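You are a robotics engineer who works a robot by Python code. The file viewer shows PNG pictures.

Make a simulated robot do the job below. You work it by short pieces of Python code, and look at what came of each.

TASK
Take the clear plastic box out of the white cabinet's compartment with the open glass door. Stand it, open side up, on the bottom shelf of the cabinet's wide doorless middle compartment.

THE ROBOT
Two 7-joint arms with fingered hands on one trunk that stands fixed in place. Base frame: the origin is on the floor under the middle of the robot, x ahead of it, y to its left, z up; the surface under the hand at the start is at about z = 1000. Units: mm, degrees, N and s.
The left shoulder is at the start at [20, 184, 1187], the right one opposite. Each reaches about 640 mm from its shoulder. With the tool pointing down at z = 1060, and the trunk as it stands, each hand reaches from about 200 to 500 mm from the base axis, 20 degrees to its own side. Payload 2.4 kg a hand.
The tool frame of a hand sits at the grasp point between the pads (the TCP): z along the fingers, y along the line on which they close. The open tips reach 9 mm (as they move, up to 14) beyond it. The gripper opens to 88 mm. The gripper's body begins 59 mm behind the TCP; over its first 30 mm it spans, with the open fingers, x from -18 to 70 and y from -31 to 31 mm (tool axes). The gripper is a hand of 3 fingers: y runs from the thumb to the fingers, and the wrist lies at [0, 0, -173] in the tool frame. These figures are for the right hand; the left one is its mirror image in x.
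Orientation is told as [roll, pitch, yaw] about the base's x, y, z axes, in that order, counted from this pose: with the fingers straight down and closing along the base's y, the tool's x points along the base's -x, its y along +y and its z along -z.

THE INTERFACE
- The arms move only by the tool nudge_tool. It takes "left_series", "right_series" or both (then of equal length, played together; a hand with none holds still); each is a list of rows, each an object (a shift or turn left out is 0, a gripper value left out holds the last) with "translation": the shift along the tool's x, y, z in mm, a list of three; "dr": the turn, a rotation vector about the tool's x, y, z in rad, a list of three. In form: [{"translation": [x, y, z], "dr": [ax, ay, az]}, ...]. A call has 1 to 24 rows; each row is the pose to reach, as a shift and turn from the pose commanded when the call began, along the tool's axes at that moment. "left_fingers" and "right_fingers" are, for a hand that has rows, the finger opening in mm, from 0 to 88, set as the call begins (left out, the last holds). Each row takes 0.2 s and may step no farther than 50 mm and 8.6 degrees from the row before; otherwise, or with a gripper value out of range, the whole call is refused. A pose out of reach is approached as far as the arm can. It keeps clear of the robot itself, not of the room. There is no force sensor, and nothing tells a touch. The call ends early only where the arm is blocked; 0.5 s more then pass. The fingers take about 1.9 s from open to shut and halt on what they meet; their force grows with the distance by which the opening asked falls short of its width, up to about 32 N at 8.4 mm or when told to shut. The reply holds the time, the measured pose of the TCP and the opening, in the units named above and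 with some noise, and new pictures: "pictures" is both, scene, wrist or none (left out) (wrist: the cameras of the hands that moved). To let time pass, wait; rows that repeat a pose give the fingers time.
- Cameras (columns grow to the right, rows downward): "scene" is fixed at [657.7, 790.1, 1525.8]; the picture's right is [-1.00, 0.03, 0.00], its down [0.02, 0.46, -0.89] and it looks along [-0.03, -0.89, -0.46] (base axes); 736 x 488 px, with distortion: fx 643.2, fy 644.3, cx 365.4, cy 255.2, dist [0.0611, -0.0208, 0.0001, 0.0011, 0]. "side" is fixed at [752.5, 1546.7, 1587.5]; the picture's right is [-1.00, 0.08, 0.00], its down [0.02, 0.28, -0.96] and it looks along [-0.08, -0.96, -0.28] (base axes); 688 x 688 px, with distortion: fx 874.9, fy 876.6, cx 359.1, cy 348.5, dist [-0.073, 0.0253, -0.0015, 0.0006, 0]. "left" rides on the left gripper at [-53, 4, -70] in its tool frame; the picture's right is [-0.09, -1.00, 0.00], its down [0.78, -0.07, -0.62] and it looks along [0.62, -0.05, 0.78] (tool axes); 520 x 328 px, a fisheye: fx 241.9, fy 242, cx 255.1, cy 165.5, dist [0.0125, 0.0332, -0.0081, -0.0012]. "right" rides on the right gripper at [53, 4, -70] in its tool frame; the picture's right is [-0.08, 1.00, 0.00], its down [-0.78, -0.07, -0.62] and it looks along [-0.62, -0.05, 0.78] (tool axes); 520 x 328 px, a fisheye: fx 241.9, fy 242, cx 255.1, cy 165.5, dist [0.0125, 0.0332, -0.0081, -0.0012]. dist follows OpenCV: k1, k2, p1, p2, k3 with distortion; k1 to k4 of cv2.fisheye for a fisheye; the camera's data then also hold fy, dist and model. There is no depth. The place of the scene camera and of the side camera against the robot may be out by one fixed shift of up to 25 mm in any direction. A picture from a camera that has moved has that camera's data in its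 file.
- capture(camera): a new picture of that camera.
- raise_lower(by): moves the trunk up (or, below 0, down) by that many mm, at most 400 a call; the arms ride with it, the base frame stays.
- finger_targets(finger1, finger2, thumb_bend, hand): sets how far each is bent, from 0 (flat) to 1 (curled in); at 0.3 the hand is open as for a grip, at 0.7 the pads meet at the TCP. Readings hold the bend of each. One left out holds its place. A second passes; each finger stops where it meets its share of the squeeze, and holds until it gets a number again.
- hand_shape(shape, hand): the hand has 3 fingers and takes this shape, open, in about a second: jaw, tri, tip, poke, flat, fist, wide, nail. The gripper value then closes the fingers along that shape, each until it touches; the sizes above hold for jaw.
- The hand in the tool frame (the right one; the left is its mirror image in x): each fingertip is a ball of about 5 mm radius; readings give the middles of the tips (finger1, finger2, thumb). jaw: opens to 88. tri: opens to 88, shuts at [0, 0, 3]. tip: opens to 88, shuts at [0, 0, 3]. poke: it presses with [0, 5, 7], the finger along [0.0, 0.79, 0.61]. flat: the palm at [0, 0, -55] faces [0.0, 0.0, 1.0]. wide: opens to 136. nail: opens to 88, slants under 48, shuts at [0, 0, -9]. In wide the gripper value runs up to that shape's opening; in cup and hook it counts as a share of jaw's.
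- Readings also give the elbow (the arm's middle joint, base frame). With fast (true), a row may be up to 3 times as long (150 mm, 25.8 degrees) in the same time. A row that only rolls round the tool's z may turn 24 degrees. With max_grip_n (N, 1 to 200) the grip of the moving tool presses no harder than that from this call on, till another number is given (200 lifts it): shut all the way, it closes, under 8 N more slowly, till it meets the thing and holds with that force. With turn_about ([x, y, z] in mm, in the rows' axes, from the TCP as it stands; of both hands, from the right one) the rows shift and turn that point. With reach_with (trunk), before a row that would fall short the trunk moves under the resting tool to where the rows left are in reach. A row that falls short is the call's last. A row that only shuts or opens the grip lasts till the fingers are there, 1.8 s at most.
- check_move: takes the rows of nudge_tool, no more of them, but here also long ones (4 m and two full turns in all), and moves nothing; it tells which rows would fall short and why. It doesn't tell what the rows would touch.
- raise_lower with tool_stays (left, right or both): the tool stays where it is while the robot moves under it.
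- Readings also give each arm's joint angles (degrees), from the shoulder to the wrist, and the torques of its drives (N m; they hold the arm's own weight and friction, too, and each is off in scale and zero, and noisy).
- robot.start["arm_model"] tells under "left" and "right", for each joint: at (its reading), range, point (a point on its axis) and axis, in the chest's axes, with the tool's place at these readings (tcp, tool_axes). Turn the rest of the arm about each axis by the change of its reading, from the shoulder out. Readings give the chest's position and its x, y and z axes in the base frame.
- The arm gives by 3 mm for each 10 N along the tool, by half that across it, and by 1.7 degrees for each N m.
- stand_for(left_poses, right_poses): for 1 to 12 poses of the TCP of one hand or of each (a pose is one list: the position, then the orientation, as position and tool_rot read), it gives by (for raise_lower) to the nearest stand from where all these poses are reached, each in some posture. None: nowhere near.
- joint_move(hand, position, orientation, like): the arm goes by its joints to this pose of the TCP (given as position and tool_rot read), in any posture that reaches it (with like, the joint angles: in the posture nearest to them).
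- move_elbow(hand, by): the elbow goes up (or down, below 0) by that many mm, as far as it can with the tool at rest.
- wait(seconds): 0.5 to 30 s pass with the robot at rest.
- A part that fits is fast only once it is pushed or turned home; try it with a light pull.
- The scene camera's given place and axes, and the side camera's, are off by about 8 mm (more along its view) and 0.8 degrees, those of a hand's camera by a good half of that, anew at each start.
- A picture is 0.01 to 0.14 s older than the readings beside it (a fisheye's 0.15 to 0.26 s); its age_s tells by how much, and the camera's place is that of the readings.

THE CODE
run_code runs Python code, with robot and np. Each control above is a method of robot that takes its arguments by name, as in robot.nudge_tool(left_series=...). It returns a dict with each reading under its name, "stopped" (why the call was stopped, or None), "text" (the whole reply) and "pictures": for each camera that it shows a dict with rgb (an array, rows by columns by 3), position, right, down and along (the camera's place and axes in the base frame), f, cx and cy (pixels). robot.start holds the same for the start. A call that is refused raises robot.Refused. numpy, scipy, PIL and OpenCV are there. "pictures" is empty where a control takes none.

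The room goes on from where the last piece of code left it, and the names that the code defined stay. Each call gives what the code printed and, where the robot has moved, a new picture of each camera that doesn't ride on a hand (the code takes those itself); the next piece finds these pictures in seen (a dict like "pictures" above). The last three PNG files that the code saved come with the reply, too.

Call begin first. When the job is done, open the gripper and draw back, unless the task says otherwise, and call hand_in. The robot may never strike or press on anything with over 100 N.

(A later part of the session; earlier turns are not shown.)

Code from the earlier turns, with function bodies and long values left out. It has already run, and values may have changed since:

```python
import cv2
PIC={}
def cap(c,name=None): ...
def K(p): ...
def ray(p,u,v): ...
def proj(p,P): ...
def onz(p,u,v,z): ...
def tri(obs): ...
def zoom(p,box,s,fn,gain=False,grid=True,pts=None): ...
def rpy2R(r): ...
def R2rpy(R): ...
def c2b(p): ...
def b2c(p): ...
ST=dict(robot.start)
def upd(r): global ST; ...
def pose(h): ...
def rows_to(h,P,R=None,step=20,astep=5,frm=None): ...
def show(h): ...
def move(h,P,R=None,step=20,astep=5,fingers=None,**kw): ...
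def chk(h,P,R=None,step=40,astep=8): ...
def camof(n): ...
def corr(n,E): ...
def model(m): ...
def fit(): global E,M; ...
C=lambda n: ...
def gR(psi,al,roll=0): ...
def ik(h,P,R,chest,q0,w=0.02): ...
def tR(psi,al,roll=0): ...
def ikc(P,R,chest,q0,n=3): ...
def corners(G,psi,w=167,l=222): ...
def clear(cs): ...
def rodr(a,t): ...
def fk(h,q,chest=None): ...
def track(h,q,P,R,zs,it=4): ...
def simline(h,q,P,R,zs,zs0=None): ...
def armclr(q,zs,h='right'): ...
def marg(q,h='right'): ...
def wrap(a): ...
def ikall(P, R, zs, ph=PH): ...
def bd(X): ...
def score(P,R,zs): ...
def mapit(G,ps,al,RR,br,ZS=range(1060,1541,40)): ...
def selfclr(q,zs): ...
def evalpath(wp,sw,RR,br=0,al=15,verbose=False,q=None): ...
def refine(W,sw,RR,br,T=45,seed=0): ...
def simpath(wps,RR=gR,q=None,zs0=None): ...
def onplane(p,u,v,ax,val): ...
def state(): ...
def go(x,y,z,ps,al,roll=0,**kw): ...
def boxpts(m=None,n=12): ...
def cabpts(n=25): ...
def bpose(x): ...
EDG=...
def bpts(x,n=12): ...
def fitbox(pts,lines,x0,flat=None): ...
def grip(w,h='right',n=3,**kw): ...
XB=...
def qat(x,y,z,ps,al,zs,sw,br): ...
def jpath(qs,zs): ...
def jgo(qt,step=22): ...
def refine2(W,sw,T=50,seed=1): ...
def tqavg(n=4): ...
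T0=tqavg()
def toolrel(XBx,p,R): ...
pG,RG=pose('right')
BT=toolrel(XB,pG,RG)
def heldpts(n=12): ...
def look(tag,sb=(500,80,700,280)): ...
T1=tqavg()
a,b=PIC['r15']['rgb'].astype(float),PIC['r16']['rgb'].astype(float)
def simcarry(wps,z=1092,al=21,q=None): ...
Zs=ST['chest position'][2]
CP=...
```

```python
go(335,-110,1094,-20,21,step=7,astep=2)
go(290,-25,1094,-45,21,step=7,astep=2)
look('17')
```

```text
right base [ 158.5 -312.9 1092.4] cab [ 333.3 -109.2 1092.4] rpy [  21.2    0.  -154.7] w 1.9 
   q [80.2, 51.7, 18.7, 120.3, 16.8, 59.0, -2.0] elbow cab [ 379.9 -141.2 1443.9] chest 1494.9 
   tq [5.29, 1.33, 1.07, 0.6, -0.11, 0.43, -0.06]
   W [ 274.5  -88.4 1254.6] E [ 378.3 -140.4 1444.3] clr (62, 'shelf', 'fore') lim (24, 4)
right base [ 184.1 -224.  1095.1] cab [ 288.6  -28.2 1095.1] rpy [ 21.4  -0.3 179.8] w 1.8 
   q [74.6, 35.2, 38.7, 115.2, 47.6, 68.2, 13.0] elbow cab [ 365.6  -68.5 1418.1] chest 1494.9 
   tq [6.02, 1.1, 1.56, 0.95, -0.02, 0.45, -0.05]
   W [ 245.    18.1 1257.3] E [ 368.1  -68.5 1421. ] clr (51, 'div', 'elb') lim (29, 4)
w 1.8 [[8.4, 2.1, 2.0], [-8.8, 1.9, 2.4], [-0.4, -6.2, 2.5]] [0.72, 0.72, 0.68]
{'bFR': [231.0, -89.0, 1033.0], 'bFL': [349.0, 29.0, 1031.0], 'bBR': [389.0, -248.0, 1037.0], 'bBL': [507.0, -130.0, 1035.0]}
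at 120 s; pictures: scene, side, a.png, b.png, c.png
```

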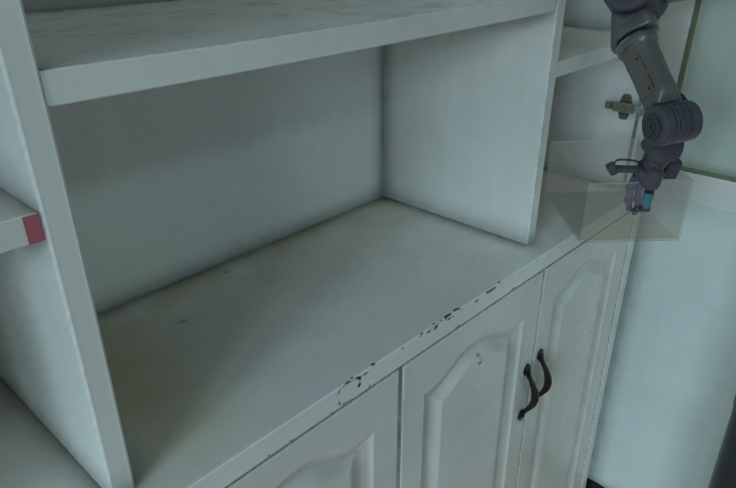

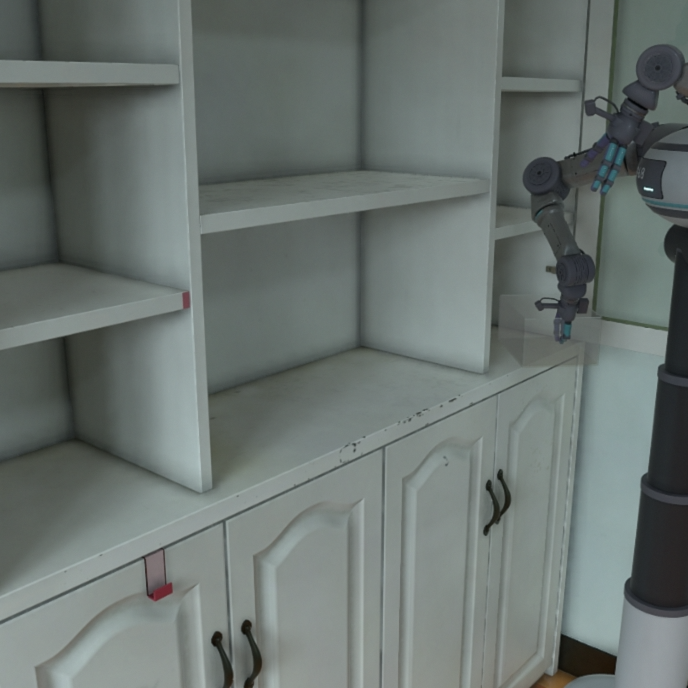

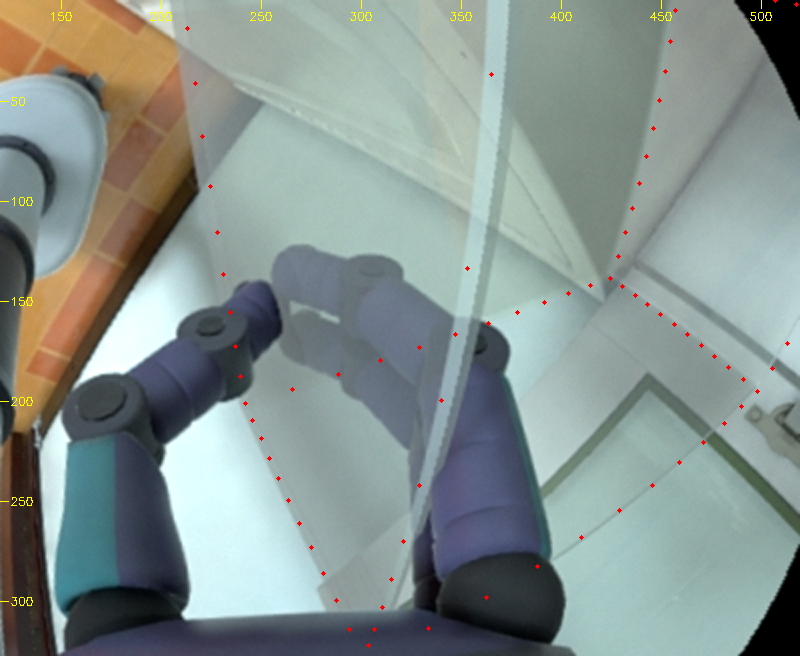

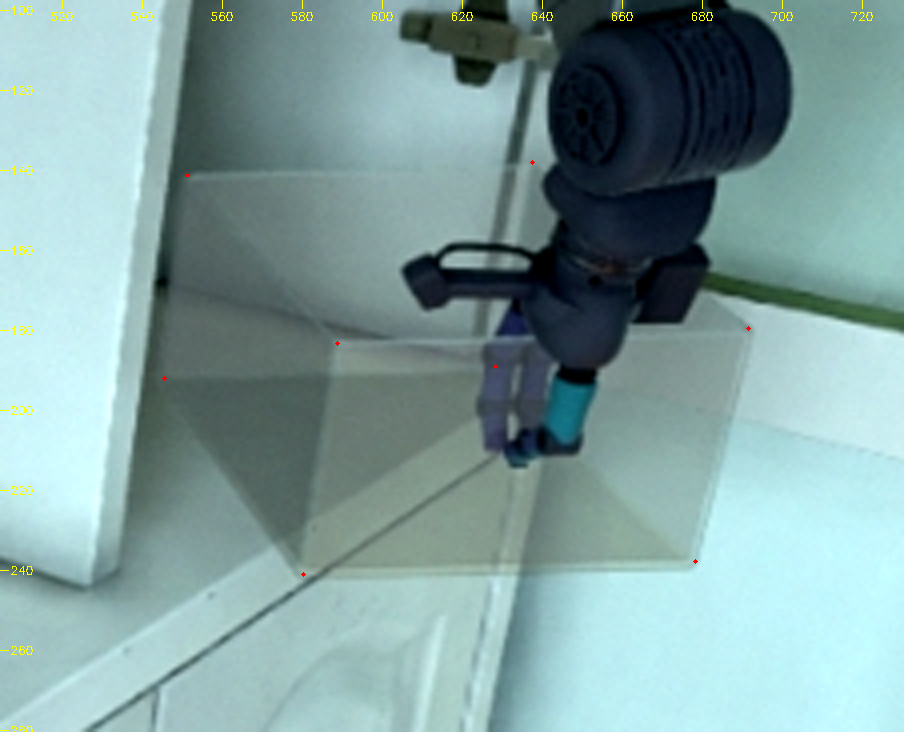

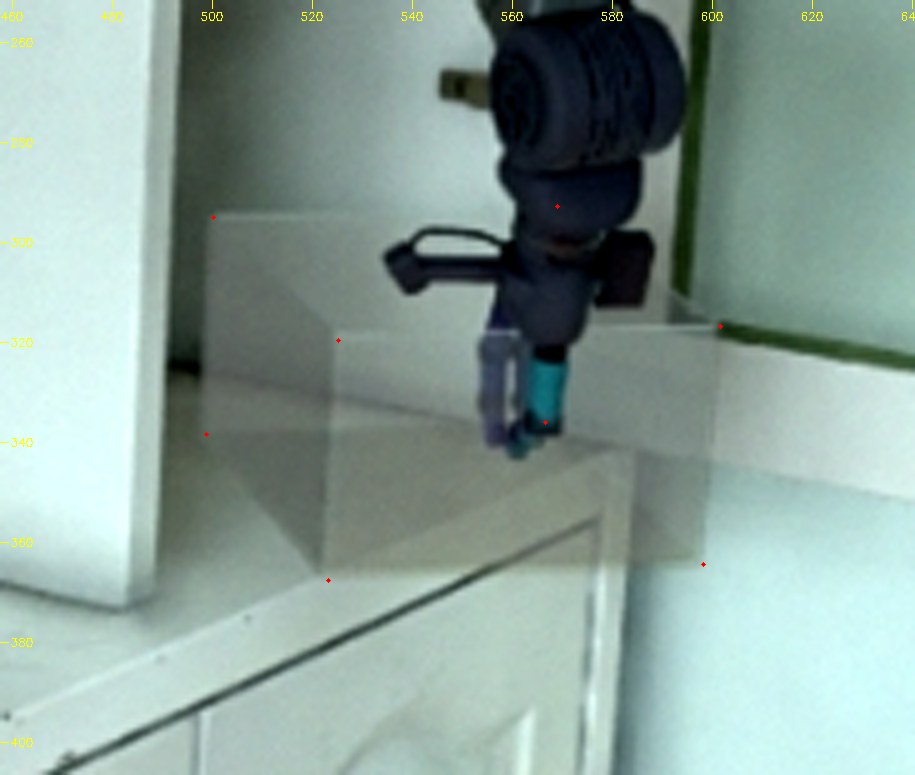

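```python
go(238,70,1096,-68,21,step=8,astep=2)
go(200,150,1096,-62,21,step=8,astep=2)
go(188,180,1096,-40,21,step=8,astep=2)
look('18')
```

```text
right base [ 220.2 -119.8 1094.3] cab [ 240.4   71.  1094.3] rpy [ 20.8   0.2 156.9] w 1.8 
   q [68.3, 18.0, 56.1, 95.7, 69.3, 73.9, 22.9] elbow cab [ 332.8   -4.  1395. ] chest 1495.3 
   tq [6.96, -0.58, 2.21, 0.9, 0.05, 0.39, -0.03]
   W [ 216.4  126.9 1257.6] E [ 331.9   -3.9 1395.4] clr (60, 'div', 'elb') lim (41, 2)
right base [ 246.8  -35.  1097.9] cab [ 199.3  149.8 1097.9] rpy [ 21.   0. 163.] w 1.8 
   q [65.8, -1.1, 60.3, 74.4, 76.2, 77.8, 12.6] elbow cab [ 274.8   52.  1386.4] chest 1495.3 
   tq [7.92, -1.23, 2.54, 0.64, 0.02, 0.41, -0.02]
   W [ 170.5  203.5 1259.7] E [ 275.1   53.2 1385.8] clr (112, 'div', 'elb') lim (22, 2)
right base [ 261.1   -5.1 1095. ] cab [ 188.2  181.  1095. ] rpy [  21.1   -0.1 -174.9] w 1.8 
   q [65.7, -9.8, 56.9, 67.4, 73.4, 76.8, -5.4] elbow cab [ 246.1   74.7 1386.3] chest 1495.3 
   tq [7.06, -2.71, 2.66, -0.24, -0.05, 0.51, -0.05]
   W [ 139.9  220.  1257.8] E [ 245.5   73.1 1387. ] clr (140, 'div', 'elb') lim (13, 2)
w 1.8 [[8.4, 2.1, 2.0], [-8.8, 1.9, 2.4], [-0.4, -6.2, 2.5]] [0.72, 0.72, 0.68]
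{'bFR': [136.0, 115.0, 1033.0], 'bFL': [243.0, 243.0, 1031.0], 'bBR': [308.0, -28.0, 1036.0], 'bBL': [415.0, 100.0, 1034.0]}
at 130 s; pictures: scene, side, a.png, b.png, c.png
```

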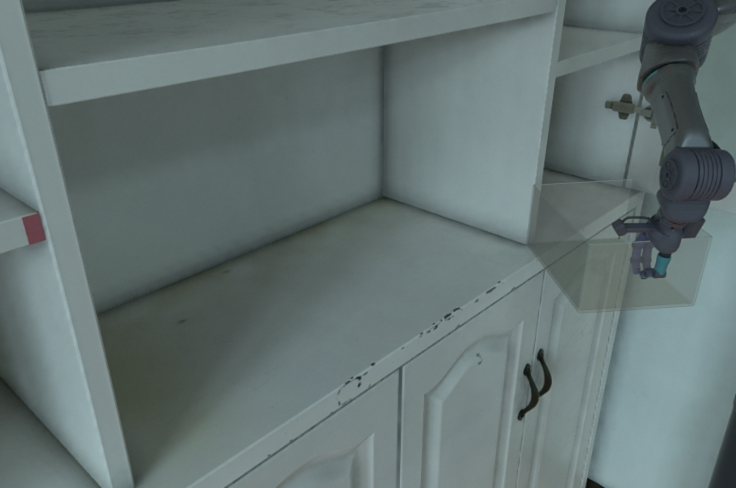

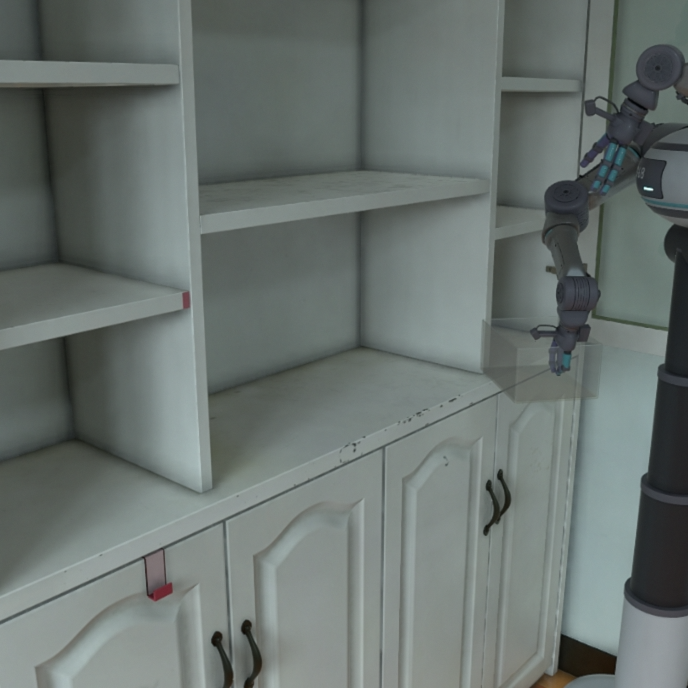

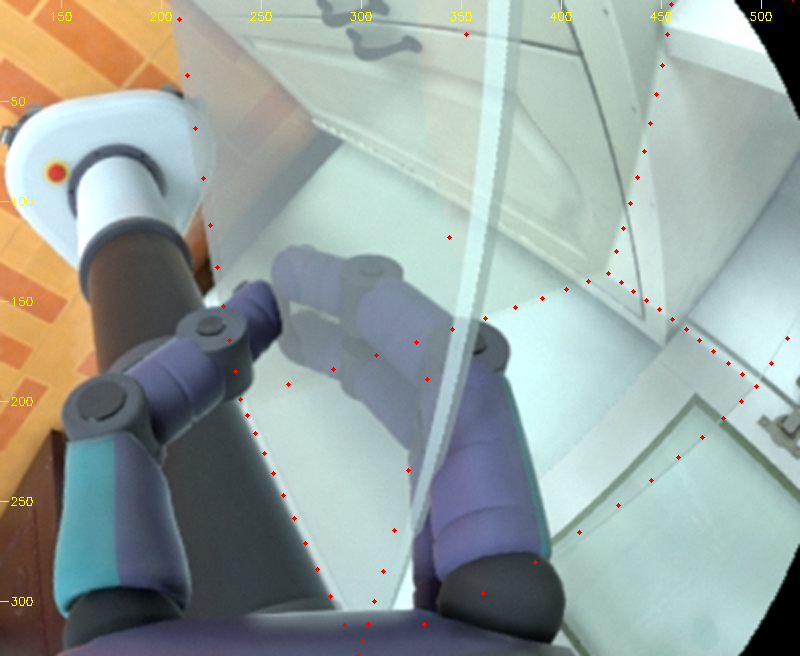

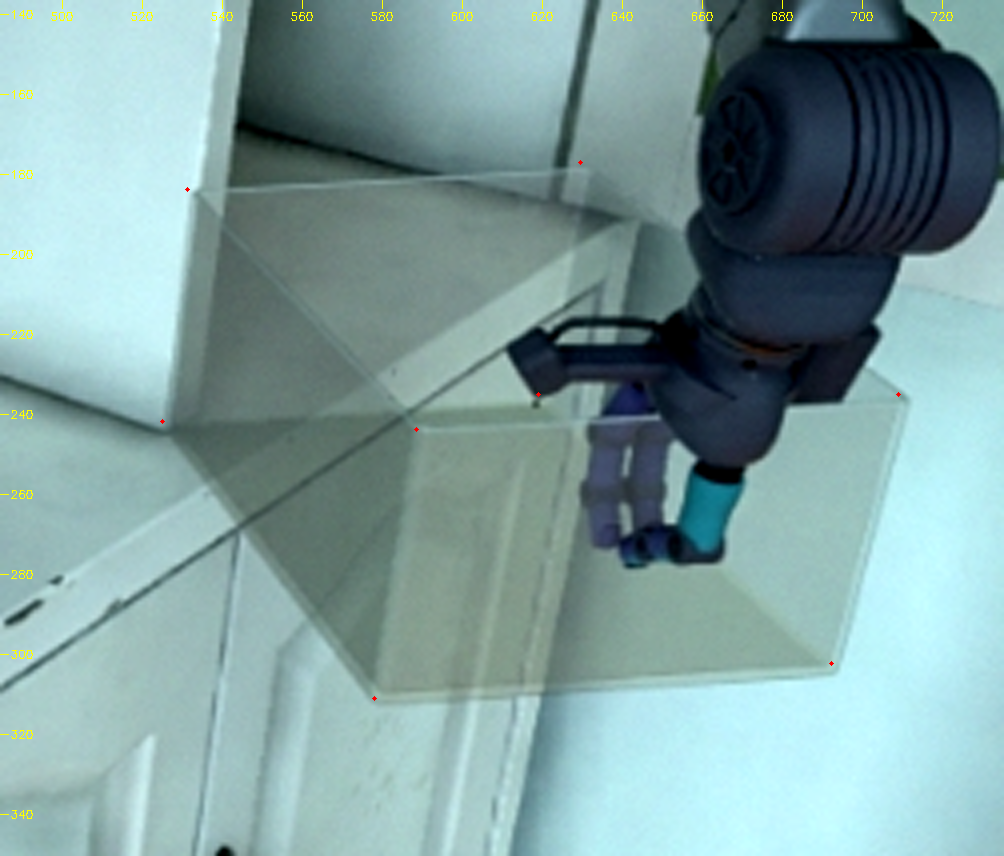

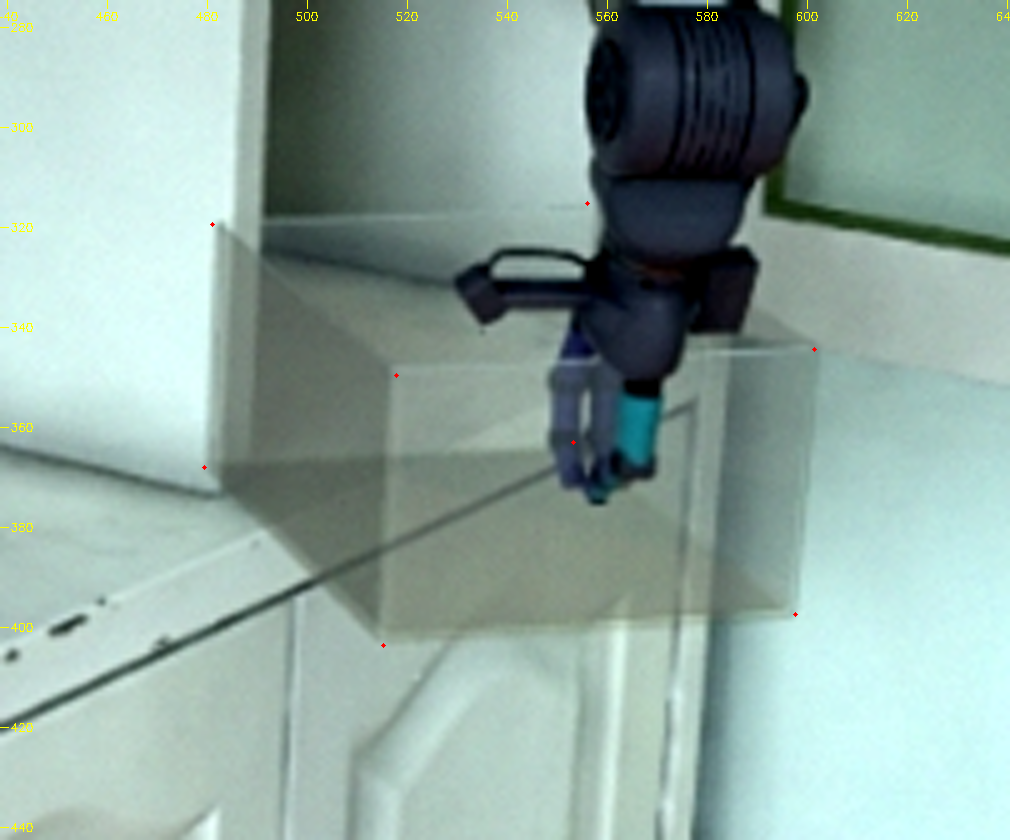

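```python
q=simcarry([(192,200,-10,Zs),(230,220,3,Zs),(330,225,3,Zs),(410,225,3,Zs),(410,225,3,1410),(495,220,3,1410)])
go(192,200,1096,-10,21,step=8,astep=2)
go(230,220,1096,3,21,step=8,astep=2)
go(330,225,1094,3,21,step=9,astep=2)
look('19')
```

```text
[ 192.   200.   -10.  1494.9] [ 68.  -11.8  51.2  70.   66.4  70.5 -25.8] E [ 241.9   78.9 1393.8] [(141, 'div', 'elb'), (11, 2), 49, 322, 109, 91] err 0
[ 230.   220.     3.  1494.9] [ 70.4  -8.9  49.5  67.2  65.1  63.4 -41.9] E [ 255.5   75.  1400.8] [(126, 'div', 'elb'), (12, 2), 50, 434, 153, 93] err 0
[ 330.   225.     3.  1494.9] [ 70.7  -0.7  50.7  54.1  70.8  54.6 -62.5] E [ 283.4   55.7 1400.6] [(100, 'div', 'elb'), (15, 2), 98, 479, 211, 105] err 0
[ 410.   225.     3.  1494.9] [ 62.2  -4.8  58.6  17.3  83.6  49.2 -98.2] E [ 257.8   56.9 1372.7] [(99, 'div', 'elb'), (15, 4), 94, 483, 303, 107] err 0
[ 410.  225.    3. 1410.] [ 84.2  10.7  55.   60.   79.6  58.2 -77.7] E [ 327.9   34.2 1371.2] [(55, 'div', 'elb'), (24, 2), 94, 483, 367, 126] err 0
[ 495.  220.    3. 1410.] [  74.4    4.9   62.6   20.1   91.3   55.9 -113.4] E [ 303.8   47.  1334.2] [(51, 'div', 'fore'), (18, 4), 88, 478, 377, 136] err 8
right base [ 276.6    4.6 1096.7] cab [ 192.3  198.8 1096.7] rpy [  20.8   -0.1 -145.3] w 1.8 
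   q [69.2, -11.5, 51.4, 71.9, 67.0, 70.9, -25.0] elbow cab [ 243.1   76.8 1398.3] chest 1495.3 
   tq [7.4, -2.66, 2.51, -0.43, -0.21, 0.45, -0.07]
   W [ 130.2  210.3 1259.5] E [ 244.4   79.7 1398.5] clr (138, 'mshelf', 'elb') lim (12, 2)
right base [ 317.4   -7.2 1095.3] cab [ 229.5  219.3 1095.3] rpy [  21.1    0.2 -131.7] w 1.9 
   q [71.4, -8.9, 49.0, 68.7, 65.1, 63.3, -40.9] elbow cab [ 254.4   76.1 1403.2] chest 1495.3 
   tq [8.23, -2.33, 2.35, -0.52, -0.37, 0.34, -0.02]
   W [ 166.6  215.9 1257.2] E [ 256.7   76.1 1404.8] clr (125, 'mshelf', 'elb') lim (14, 2)
right base [ 392.7  -74.4 1094.4] cab [ 330.3  225.1 1094.4] rpy [  21.1    0.2 -131.7] w 1.9 
   q [71.9, -0.6, 49.8, 55.4, 71.3, 54.2, -61.8] elbow cab [ 285.7   56.6 1401. ] chest 1495.4 
   tq [10.37, -0.89, 2.02, -0.7, -0.45, 0.24, 0.0]
   W [ 268.2  221.9 1257.7] E [ 285.2   56.5 1405.3] clr (97, 'div', 'elb') lim (22, 2)
w 1.9 [[8.4, 2.1, 2.0], [-8.8, 1.9, 2.4], [-0.4, -6.2, 2.5]] [0.72, 0.72, 0.68]
{'bFR': [337.0, 142.0, 1032.0], 'bFL': [328.0, 308.0, 1031.0], 'bBR': [560.0, 153.0, 1035.0], 'bBL': [552.0, 319.0, 1034.0]}
at 139 s; pictures: scene, side, a.png, b.png, c.png
```

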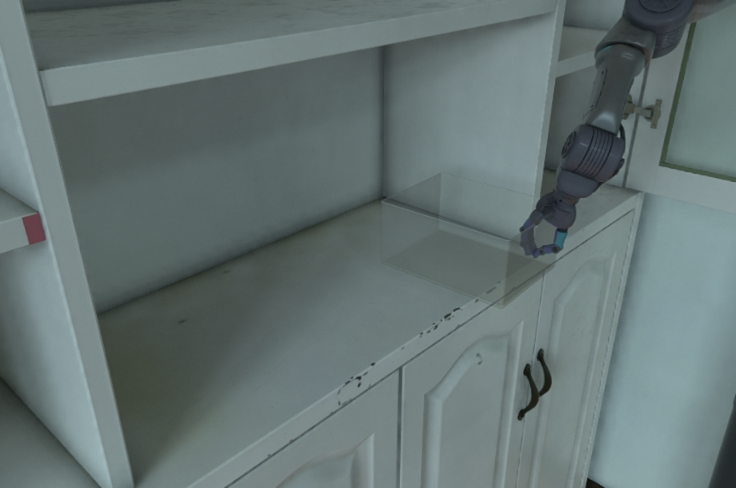

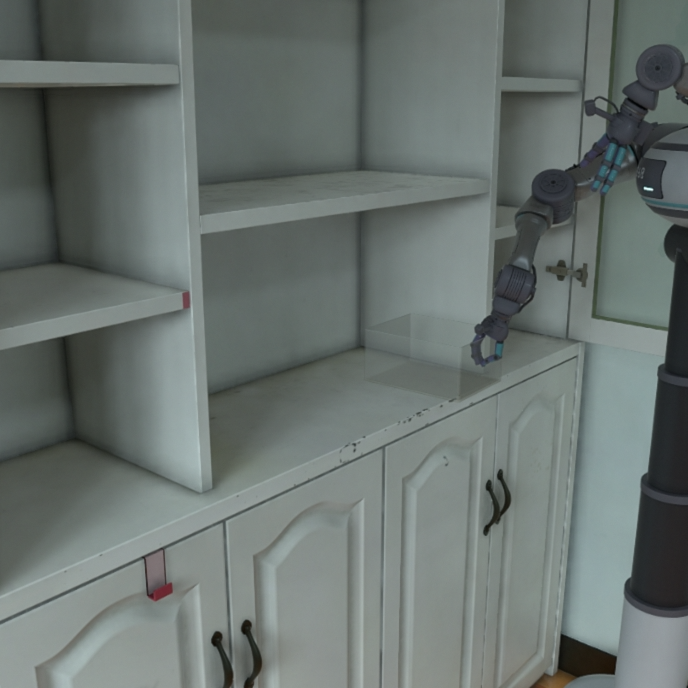

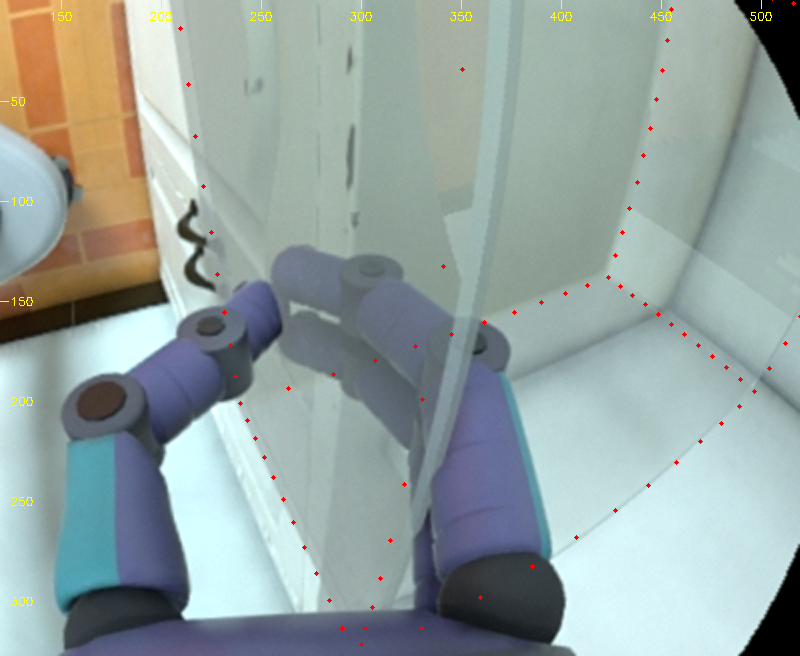

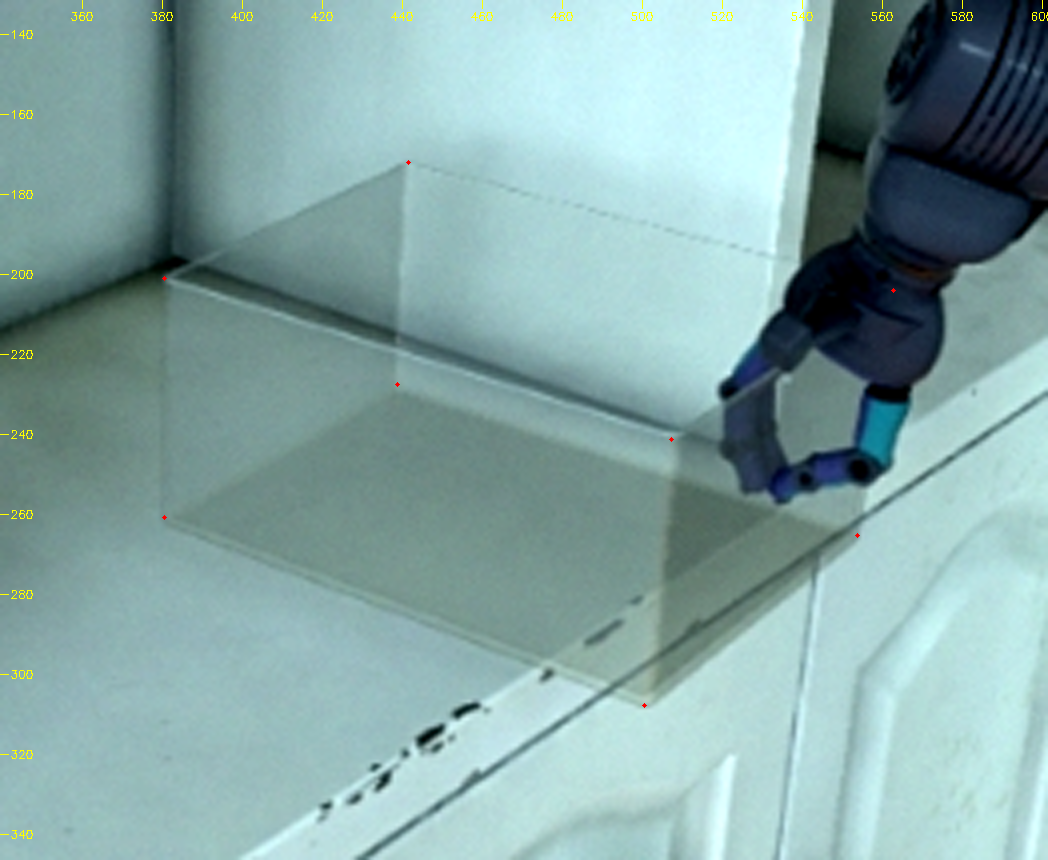

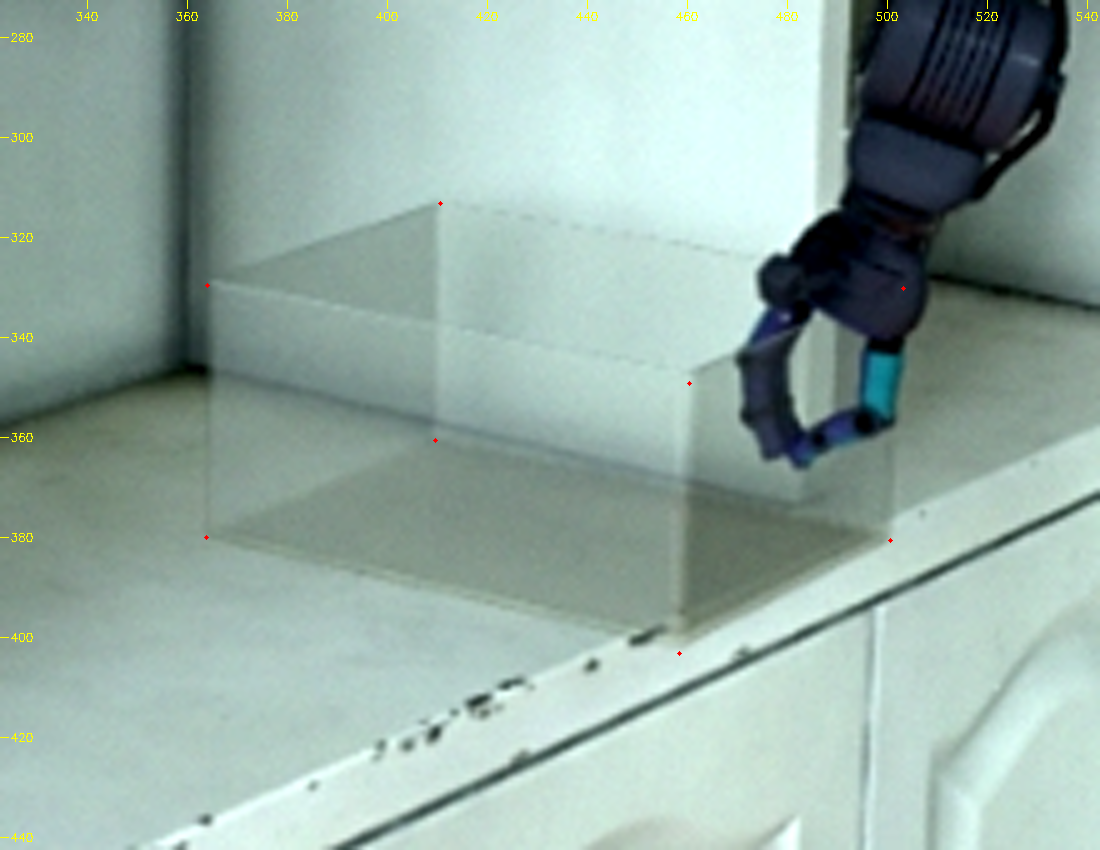

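```python
go(378,222,1090,1,21,step=9,astep=2)
for z2 in(1390,1350,1310):
    print(z2);q=simpath([(378,222,1090,1,21,z2),(495,222,1085,1,21,z2),(495,222,1063,1,21,z2),(495,222,1135,1,21,z2),(350,222,1150,1,21,z2)])
```

```text
right base [ 425.1 -109.5 1088.8] cab [ 378.   223.2 1088.8] rpy [  20.9    0.  -133.8] w 1.9 
   q [68.1, 0.1, 52.3, 40.7, 76.9, 51.2, -75.6] elbow cab [ 283.2   49.  1390.7] chest 1495.3 
   tq [10.47, -0.5, 1.61, -1.2, -0.46, 0.09, -0.01]
   W [ 314.5  221.2 1252.2] E [ 282.6   50.8 1391.4] clr (100, 'mshelf', 'fore') lim (23, 2)
1390
(378, 222, 1090, 1, 21, 1390) [ 89.2  11.1  54.1  72.   78.5  62.1 -66.3] err 0 E [ 330.8   34.5 1371.7] W [ 315.9  221.  1251.6] (51, 'div', 'elb') (25, 2)
(495, 222, 1085, 1, 21, 1390) [  72.1   -3.5   65.     2.    95.2   58.8 -123.1] err 8 E [ 274.5   67.9 1306.6] W [ 428.1  216.7 1245.7] (49, 'div', 'fore') (0, 4)
(495, 222, 1063, 1, 21, 1390) [  73.7    4.6   61.    20.2   93.1   55.6 -110.6] err 28 E [ 302.1   47.  1310.8] W [ 426.3  210.5 1225.4] (57, 'div', 'fore') (0, 4)
(495, 222, 1135, 1, 21, 1390) [  86.6   10.7   60.    36.    92.1   62.6 -105.3] err 0 E [ 328.2   36.4 1363. ] W [ 432.9  221.  1296.6] (39, 'div', 'fore') (25, 4)
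(350, 222, 1150, 1, 21, 1390) [100.   12.2  55.9  84.9  83.2  68.5 -60.9] err 0 E [ 332.9   30.6 1417.3] W [ 287.9  221.  1311.6] (35, 'mshelf', 'fore') (35, 2)
1350
(378, 222, 1090, 1, 21, 1350) [ 95.5  13.6  55.9  77.8  81.3  66.1 -66.8] err 0 E [ 337.3   27.1 1358.3] W [ 315.9  221.  1251.6] (44, 'div', 'elb') (25, 2)
(495, 222, 1085, 1, 21, 1350) [  84.5    9.7   61.    33.2   91.3   61.9 -106.3] err 0 E [ 324.5   39.  1314.6] W [ 432.9  220.9 1246.6] (38, 'div', 'fore') (31, 4)
(495, 222, 1063, 1, 21, 1350) [  79.3    5.4   61.9   22.8   92.3   59.9 -111.2] err 0 E [ 309.2   49.4 1293.4] W [ 432.9  220.9 1224.6] (46, 'div', 'fore') (21, 4)
(495, 222, 1135, 1, 21, 1350) [  92.9   13.8   61.3   43.    91.8   67.2 -103.6] err 0 E [ 337.2   27.4 1349.6] W [ 432.9  221.  1296.6] (30, 'div', 'fore') (29, 4)
(350, 222, 1150, 1, 21, 1350) [104.9  14.4  59.5  87.5  86.5  73.2 -63.1] err 0 E [ 335.3   21.8 1398.3] W [ 287.9  221.  1311.6] (30, 'div', 'fore') (37, 2)
1310
(378, 222, 1090, 1, 21, 1310) [101.2  15.5  58.1  81.4  84.7  70.1 -68.4] err 0 E [ 340.3   19.5 1342.4] W [ 315.9  221.  1251.6] (41, 'div', 'elb') (25, 2)
(495, 222, 1085, 1, 21, 1310) [  91.4   13.3   61.1   41.8   91.6   66.  -103.7] err 0 E [ 335.8   29.1 1303.3] W [ 432.9  220.9 1246.6] (31, 'div', 'fore') (36, 2)
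(495, 222, 1063, 1, 21, 1310) [  87.8   11.6   60.8   37.9   91.3   63.7 -104.7] err 0 E [ 330.9   34.  1288.4] W [ 432.9  221.  1224.6] (34, 'div', 'fore') (35, 2)
(495, 222, 1135, 1, 21, 1310) [  98.3   15.2   62.3   45.8   93.2   71.7 -104.4] err 0 E [ 339.7   22.3 1332.3] W [ 432.9  221.  1296.6] (27, 'div', 'fore') (36, 2)
(350, 222, 1150, 1, 21, 1310) [110.   15.5  62.1  88.3  90.8  77.3 -65.9] err 0 E [ 334.    14.4 1379.6] W [ 287.9  221.  1311.6] (27, 'div', 'fore') (38, 6)
at 141 s; pictures: scene, side
```

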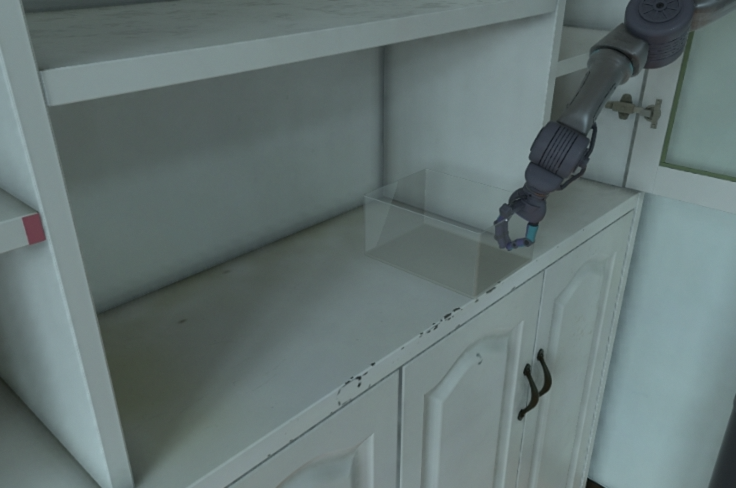

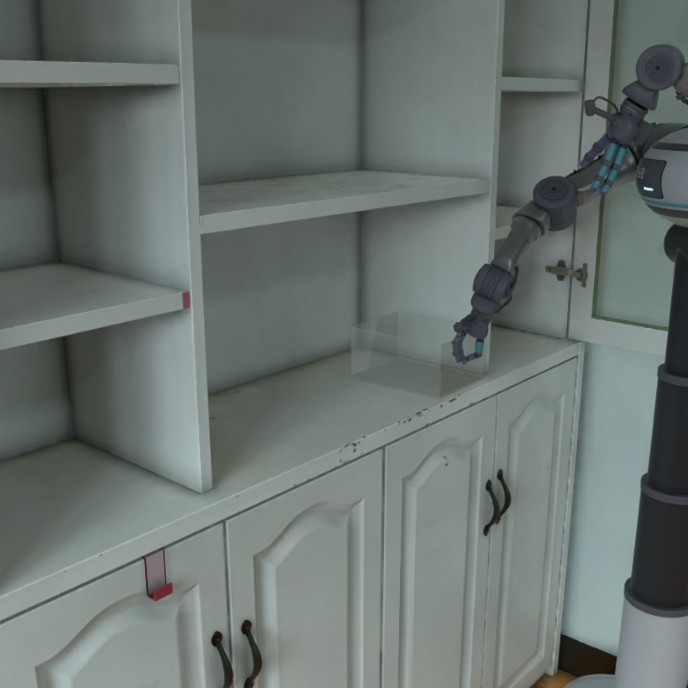

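```python
upd(robot.raise_lower(by=-70,tool_stays='right'));show('right');state()
upd(robot.raise_lower(by=-75,tool_stays='right'));show('right');state()
go(440,222,1086,1,21,step=8,astep=2)
go(492,220,1080,1,20.8,step=7,astep=2)
look('20')
```

```text
right base [ 425.1 -108.9 1090. ] cab [ 377.6  223.6 1090. ] rpy [  21.1    0.1 -133.7] w 1.9 
   q [82.7, 8.9, 54.5, 65.2, 75.2, 59.6, -67.2] elbow cab [ 321.9   39.9 1377.6] chest 1422.7 
   tq [10.02, -1.15, 2.37, -1.29, -0.48, 0.1, -0.06]
   W [ 314.7  221.7 1250.7] E [ 322.2   39.1 1377.4] clr (61, 'div', 'elb') lim (32, 2)
right base [ 425.1 -108.5 1090.5] cab [ 377.3  223.9 1090.5] rpy [  21.1    0.1 -133.7] w 1.9 
   q [93.9, 14.1, 58.4, 77.6, 79.1, 67.6, -67.0] elbow cab [ 340.    25.7 1353.2] chest 1352.2 
   tq [10.13, -0.95, 2.59, -1.37, -0.57, 0.1, -0.01]
   W [ 314.1  222.  1252.9] E [ 338.3   25.9 1354.9] clr (44, 'div', 'elb') lim (37, 2)
right base [ 467.7 -153.3 1085.5] cab [ 439.1  222.3 1085.5] rpy [  20.8   -0.3 -134.2] w 1.9 
   q [90.1, 15.1, 59.1, 60.7, 83.2, 64.2, -83.8] elbow cab [ 342.    21.6 1341.2] chest 1352.2 
   tq [10.99, -0.8, 2.53, -1.09, -0.55, 0.01, -0.01]
   W [ 377.1  221.5 1247.4] E [ 340.4   22.4 1339.4] clr (44, 'div', 'fore') lim (38, 2)
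right base [ 503.  -192.6 1078.8] cab [ 491.9  219.5 1078.8] rpy [  20.8    0.1 -134. ] w 1.9 
   q [83.7, 11.1, 62.6, 35.8, 88.6, 61.5, -104.5] elbow cab [ 327.    33.2 1313.4] chest 1352.2 
   tq [12.08, 0.23, 1.66, -1.25, -0.51, -0.2, -0.06]
   W [ 431.   217.7 1241.9] E [ 327.8   34.5 1314.2] clr (38, 'div', 'fore') lim (34, 4)
w 1.9 [[8.4, 2.1, 2.0], [-8.8, 1.9, 2.4], [-0.4, -6.2, 2.5]] [0.72, 0.72, 0.68]
{'bFR': [495.0, 136.0, 1016.0], 'bFL': [492.0, 303.0, 1015.0], 'bBR': [719.0, 140.0, 1018.0], 'bBL': [716.0, 307.0, 1018.0]}
at 149 s; pictures: scene, side, a.png, b.png, c.png
```

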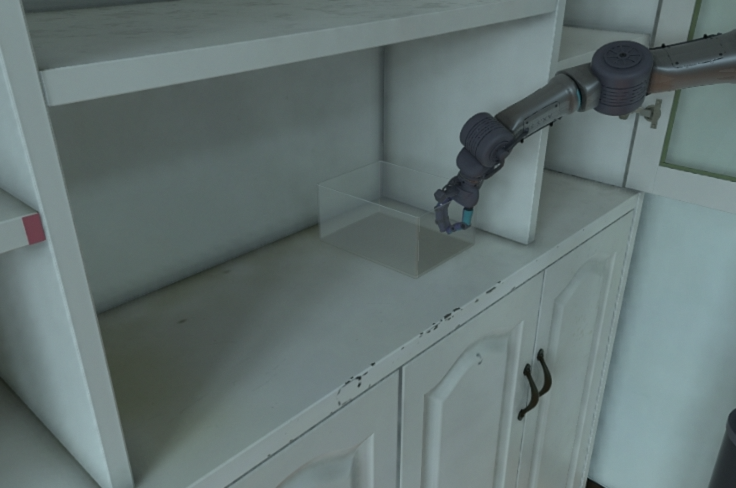

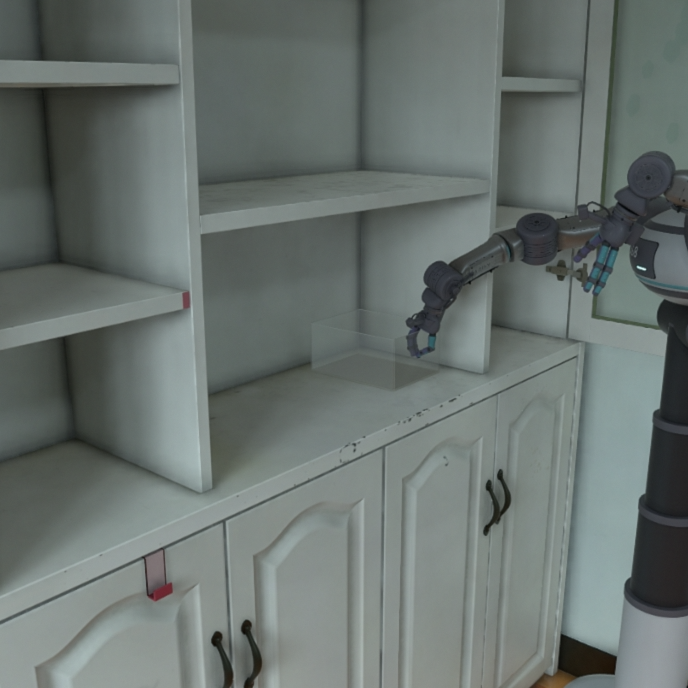

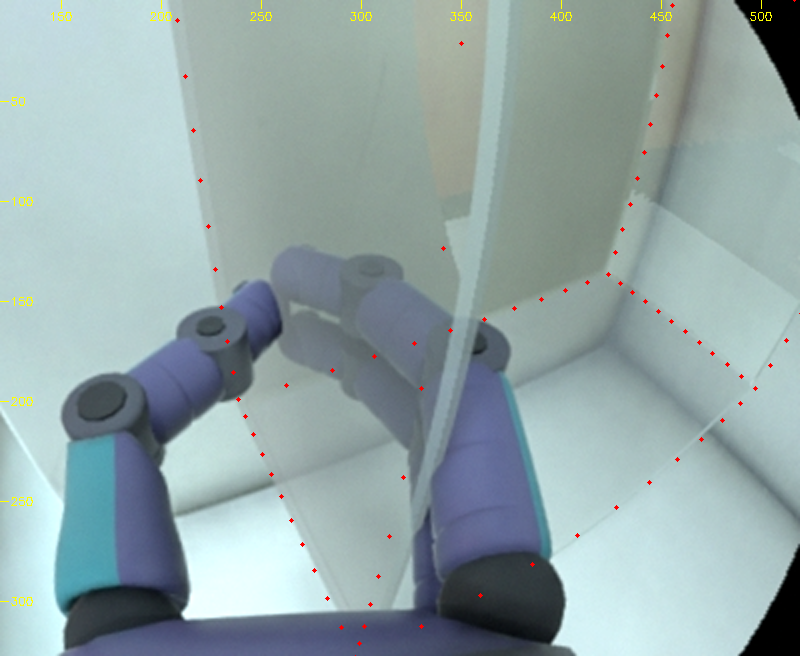

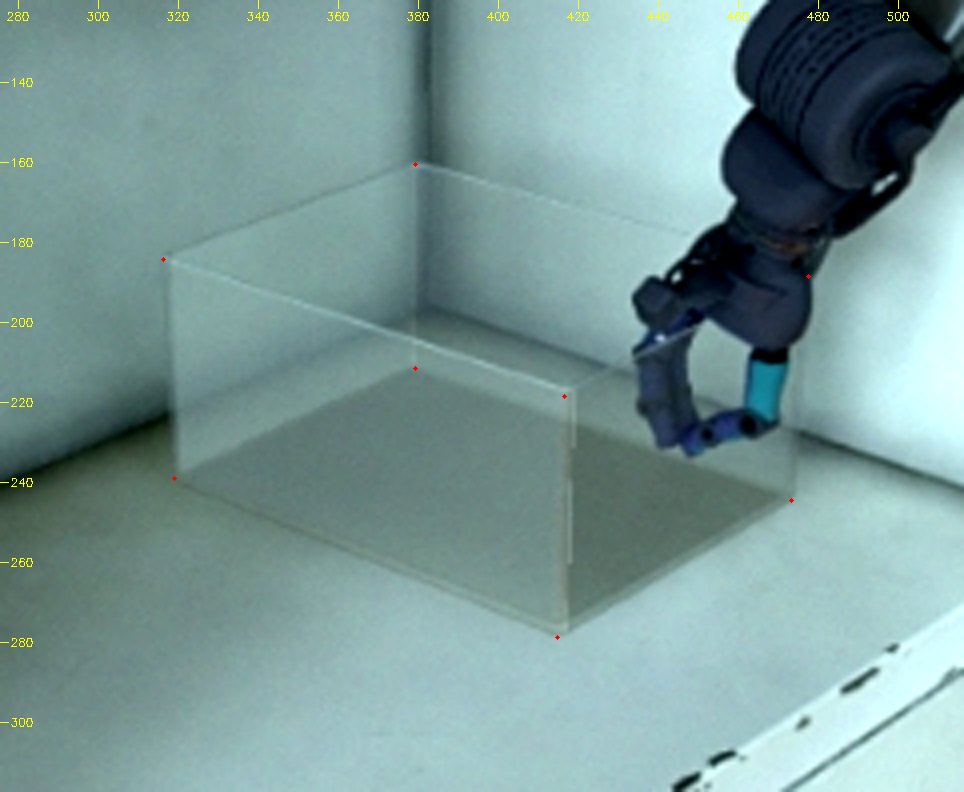

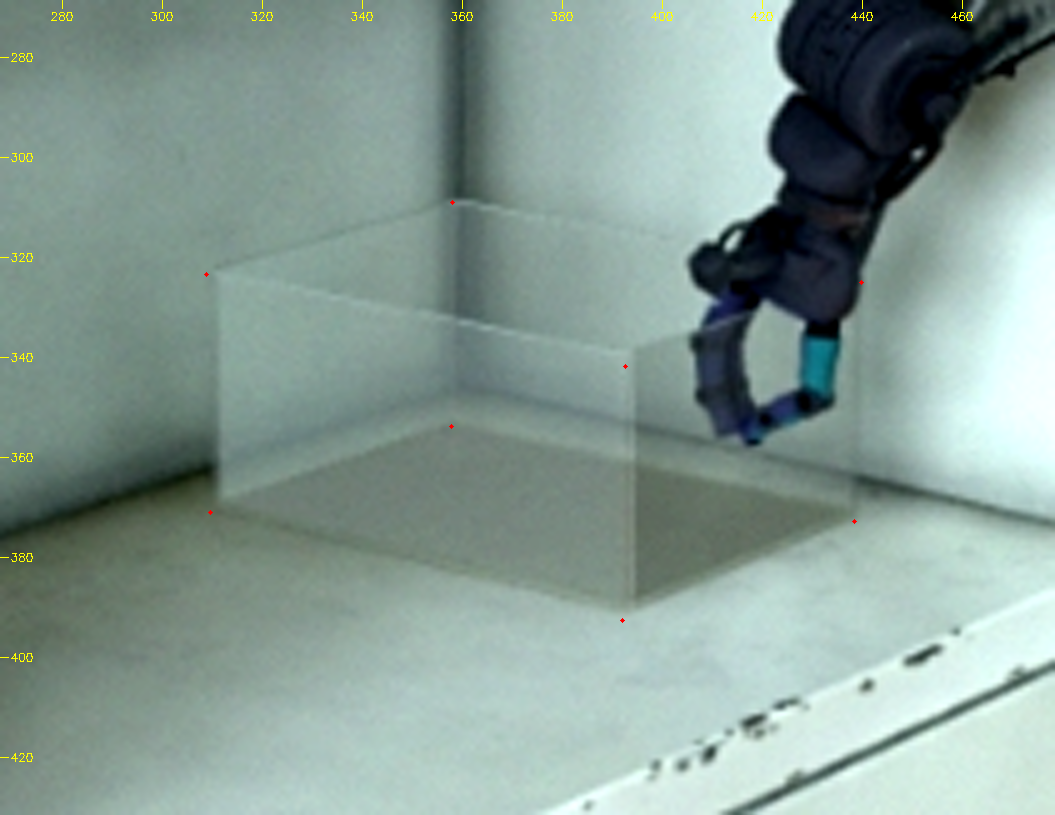

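```python
def rel(d,n=3,rv=(0,0,0)):
    p,R=pose('right');t=R.T@c2b(d)
    upd(robot.nudge_tool(right_series=[{'translation':(t*i/n).tolist(),'dr':(np.array(rv)*i/n).tolist()} for i in range(1,n+1)]))
    T=tqavg(2);p,R=pose('right');print(b2c(p),ST['right_tool_rot'],T.round(2).tolist(),ST['chest position'][2])
rel([0,0,-8],4)
for i in range(3):rel([0,0,-2.5],3)
look('21')
```

```text
[ 492.   220.2 1071.7] [20.9, 0.1, -133.9] [11.77, -0.28, 1.7, -1.45, -0.46, -0.14, -0.04] 1352.2
[ 492.3  220.3 1068.4] [20.9, 0.1, -133.9] [11.74, -0.4, 1.73, -1.46, -0.46, -0.15, -0.04] 1352.2
[ 493.1  221.7 1066.2] [20.9, 0.0, -133.9] [11.7, -0.3, 1.73, -1.42, -0.46, -0.15, -0.04] 1352.2
[ 492.6  220.2 1064.2] [20.9, 0.4, -133.8] [11.44, -0.3, 1.69, -1.44, -0.38, -0.15, -0.03] 1352.2
w 1.9 [[8.4, 2.1, 2.0], [-8.8, 1.9, 2.4], [-0.4, -6.2, 2.5]] [0.72, 0.72, 0.69]
{'bFR': [496.0, 137.0, 1001.0], 'bFL': [493.0, 304.0, 1001.0], 'bBR': [720.0, 142.0, 1003.0], 'bBL': [717.0, 308.0, 1003.0]}
at 157 s; pictures: scene, side, a.png, b.png, c.png
```

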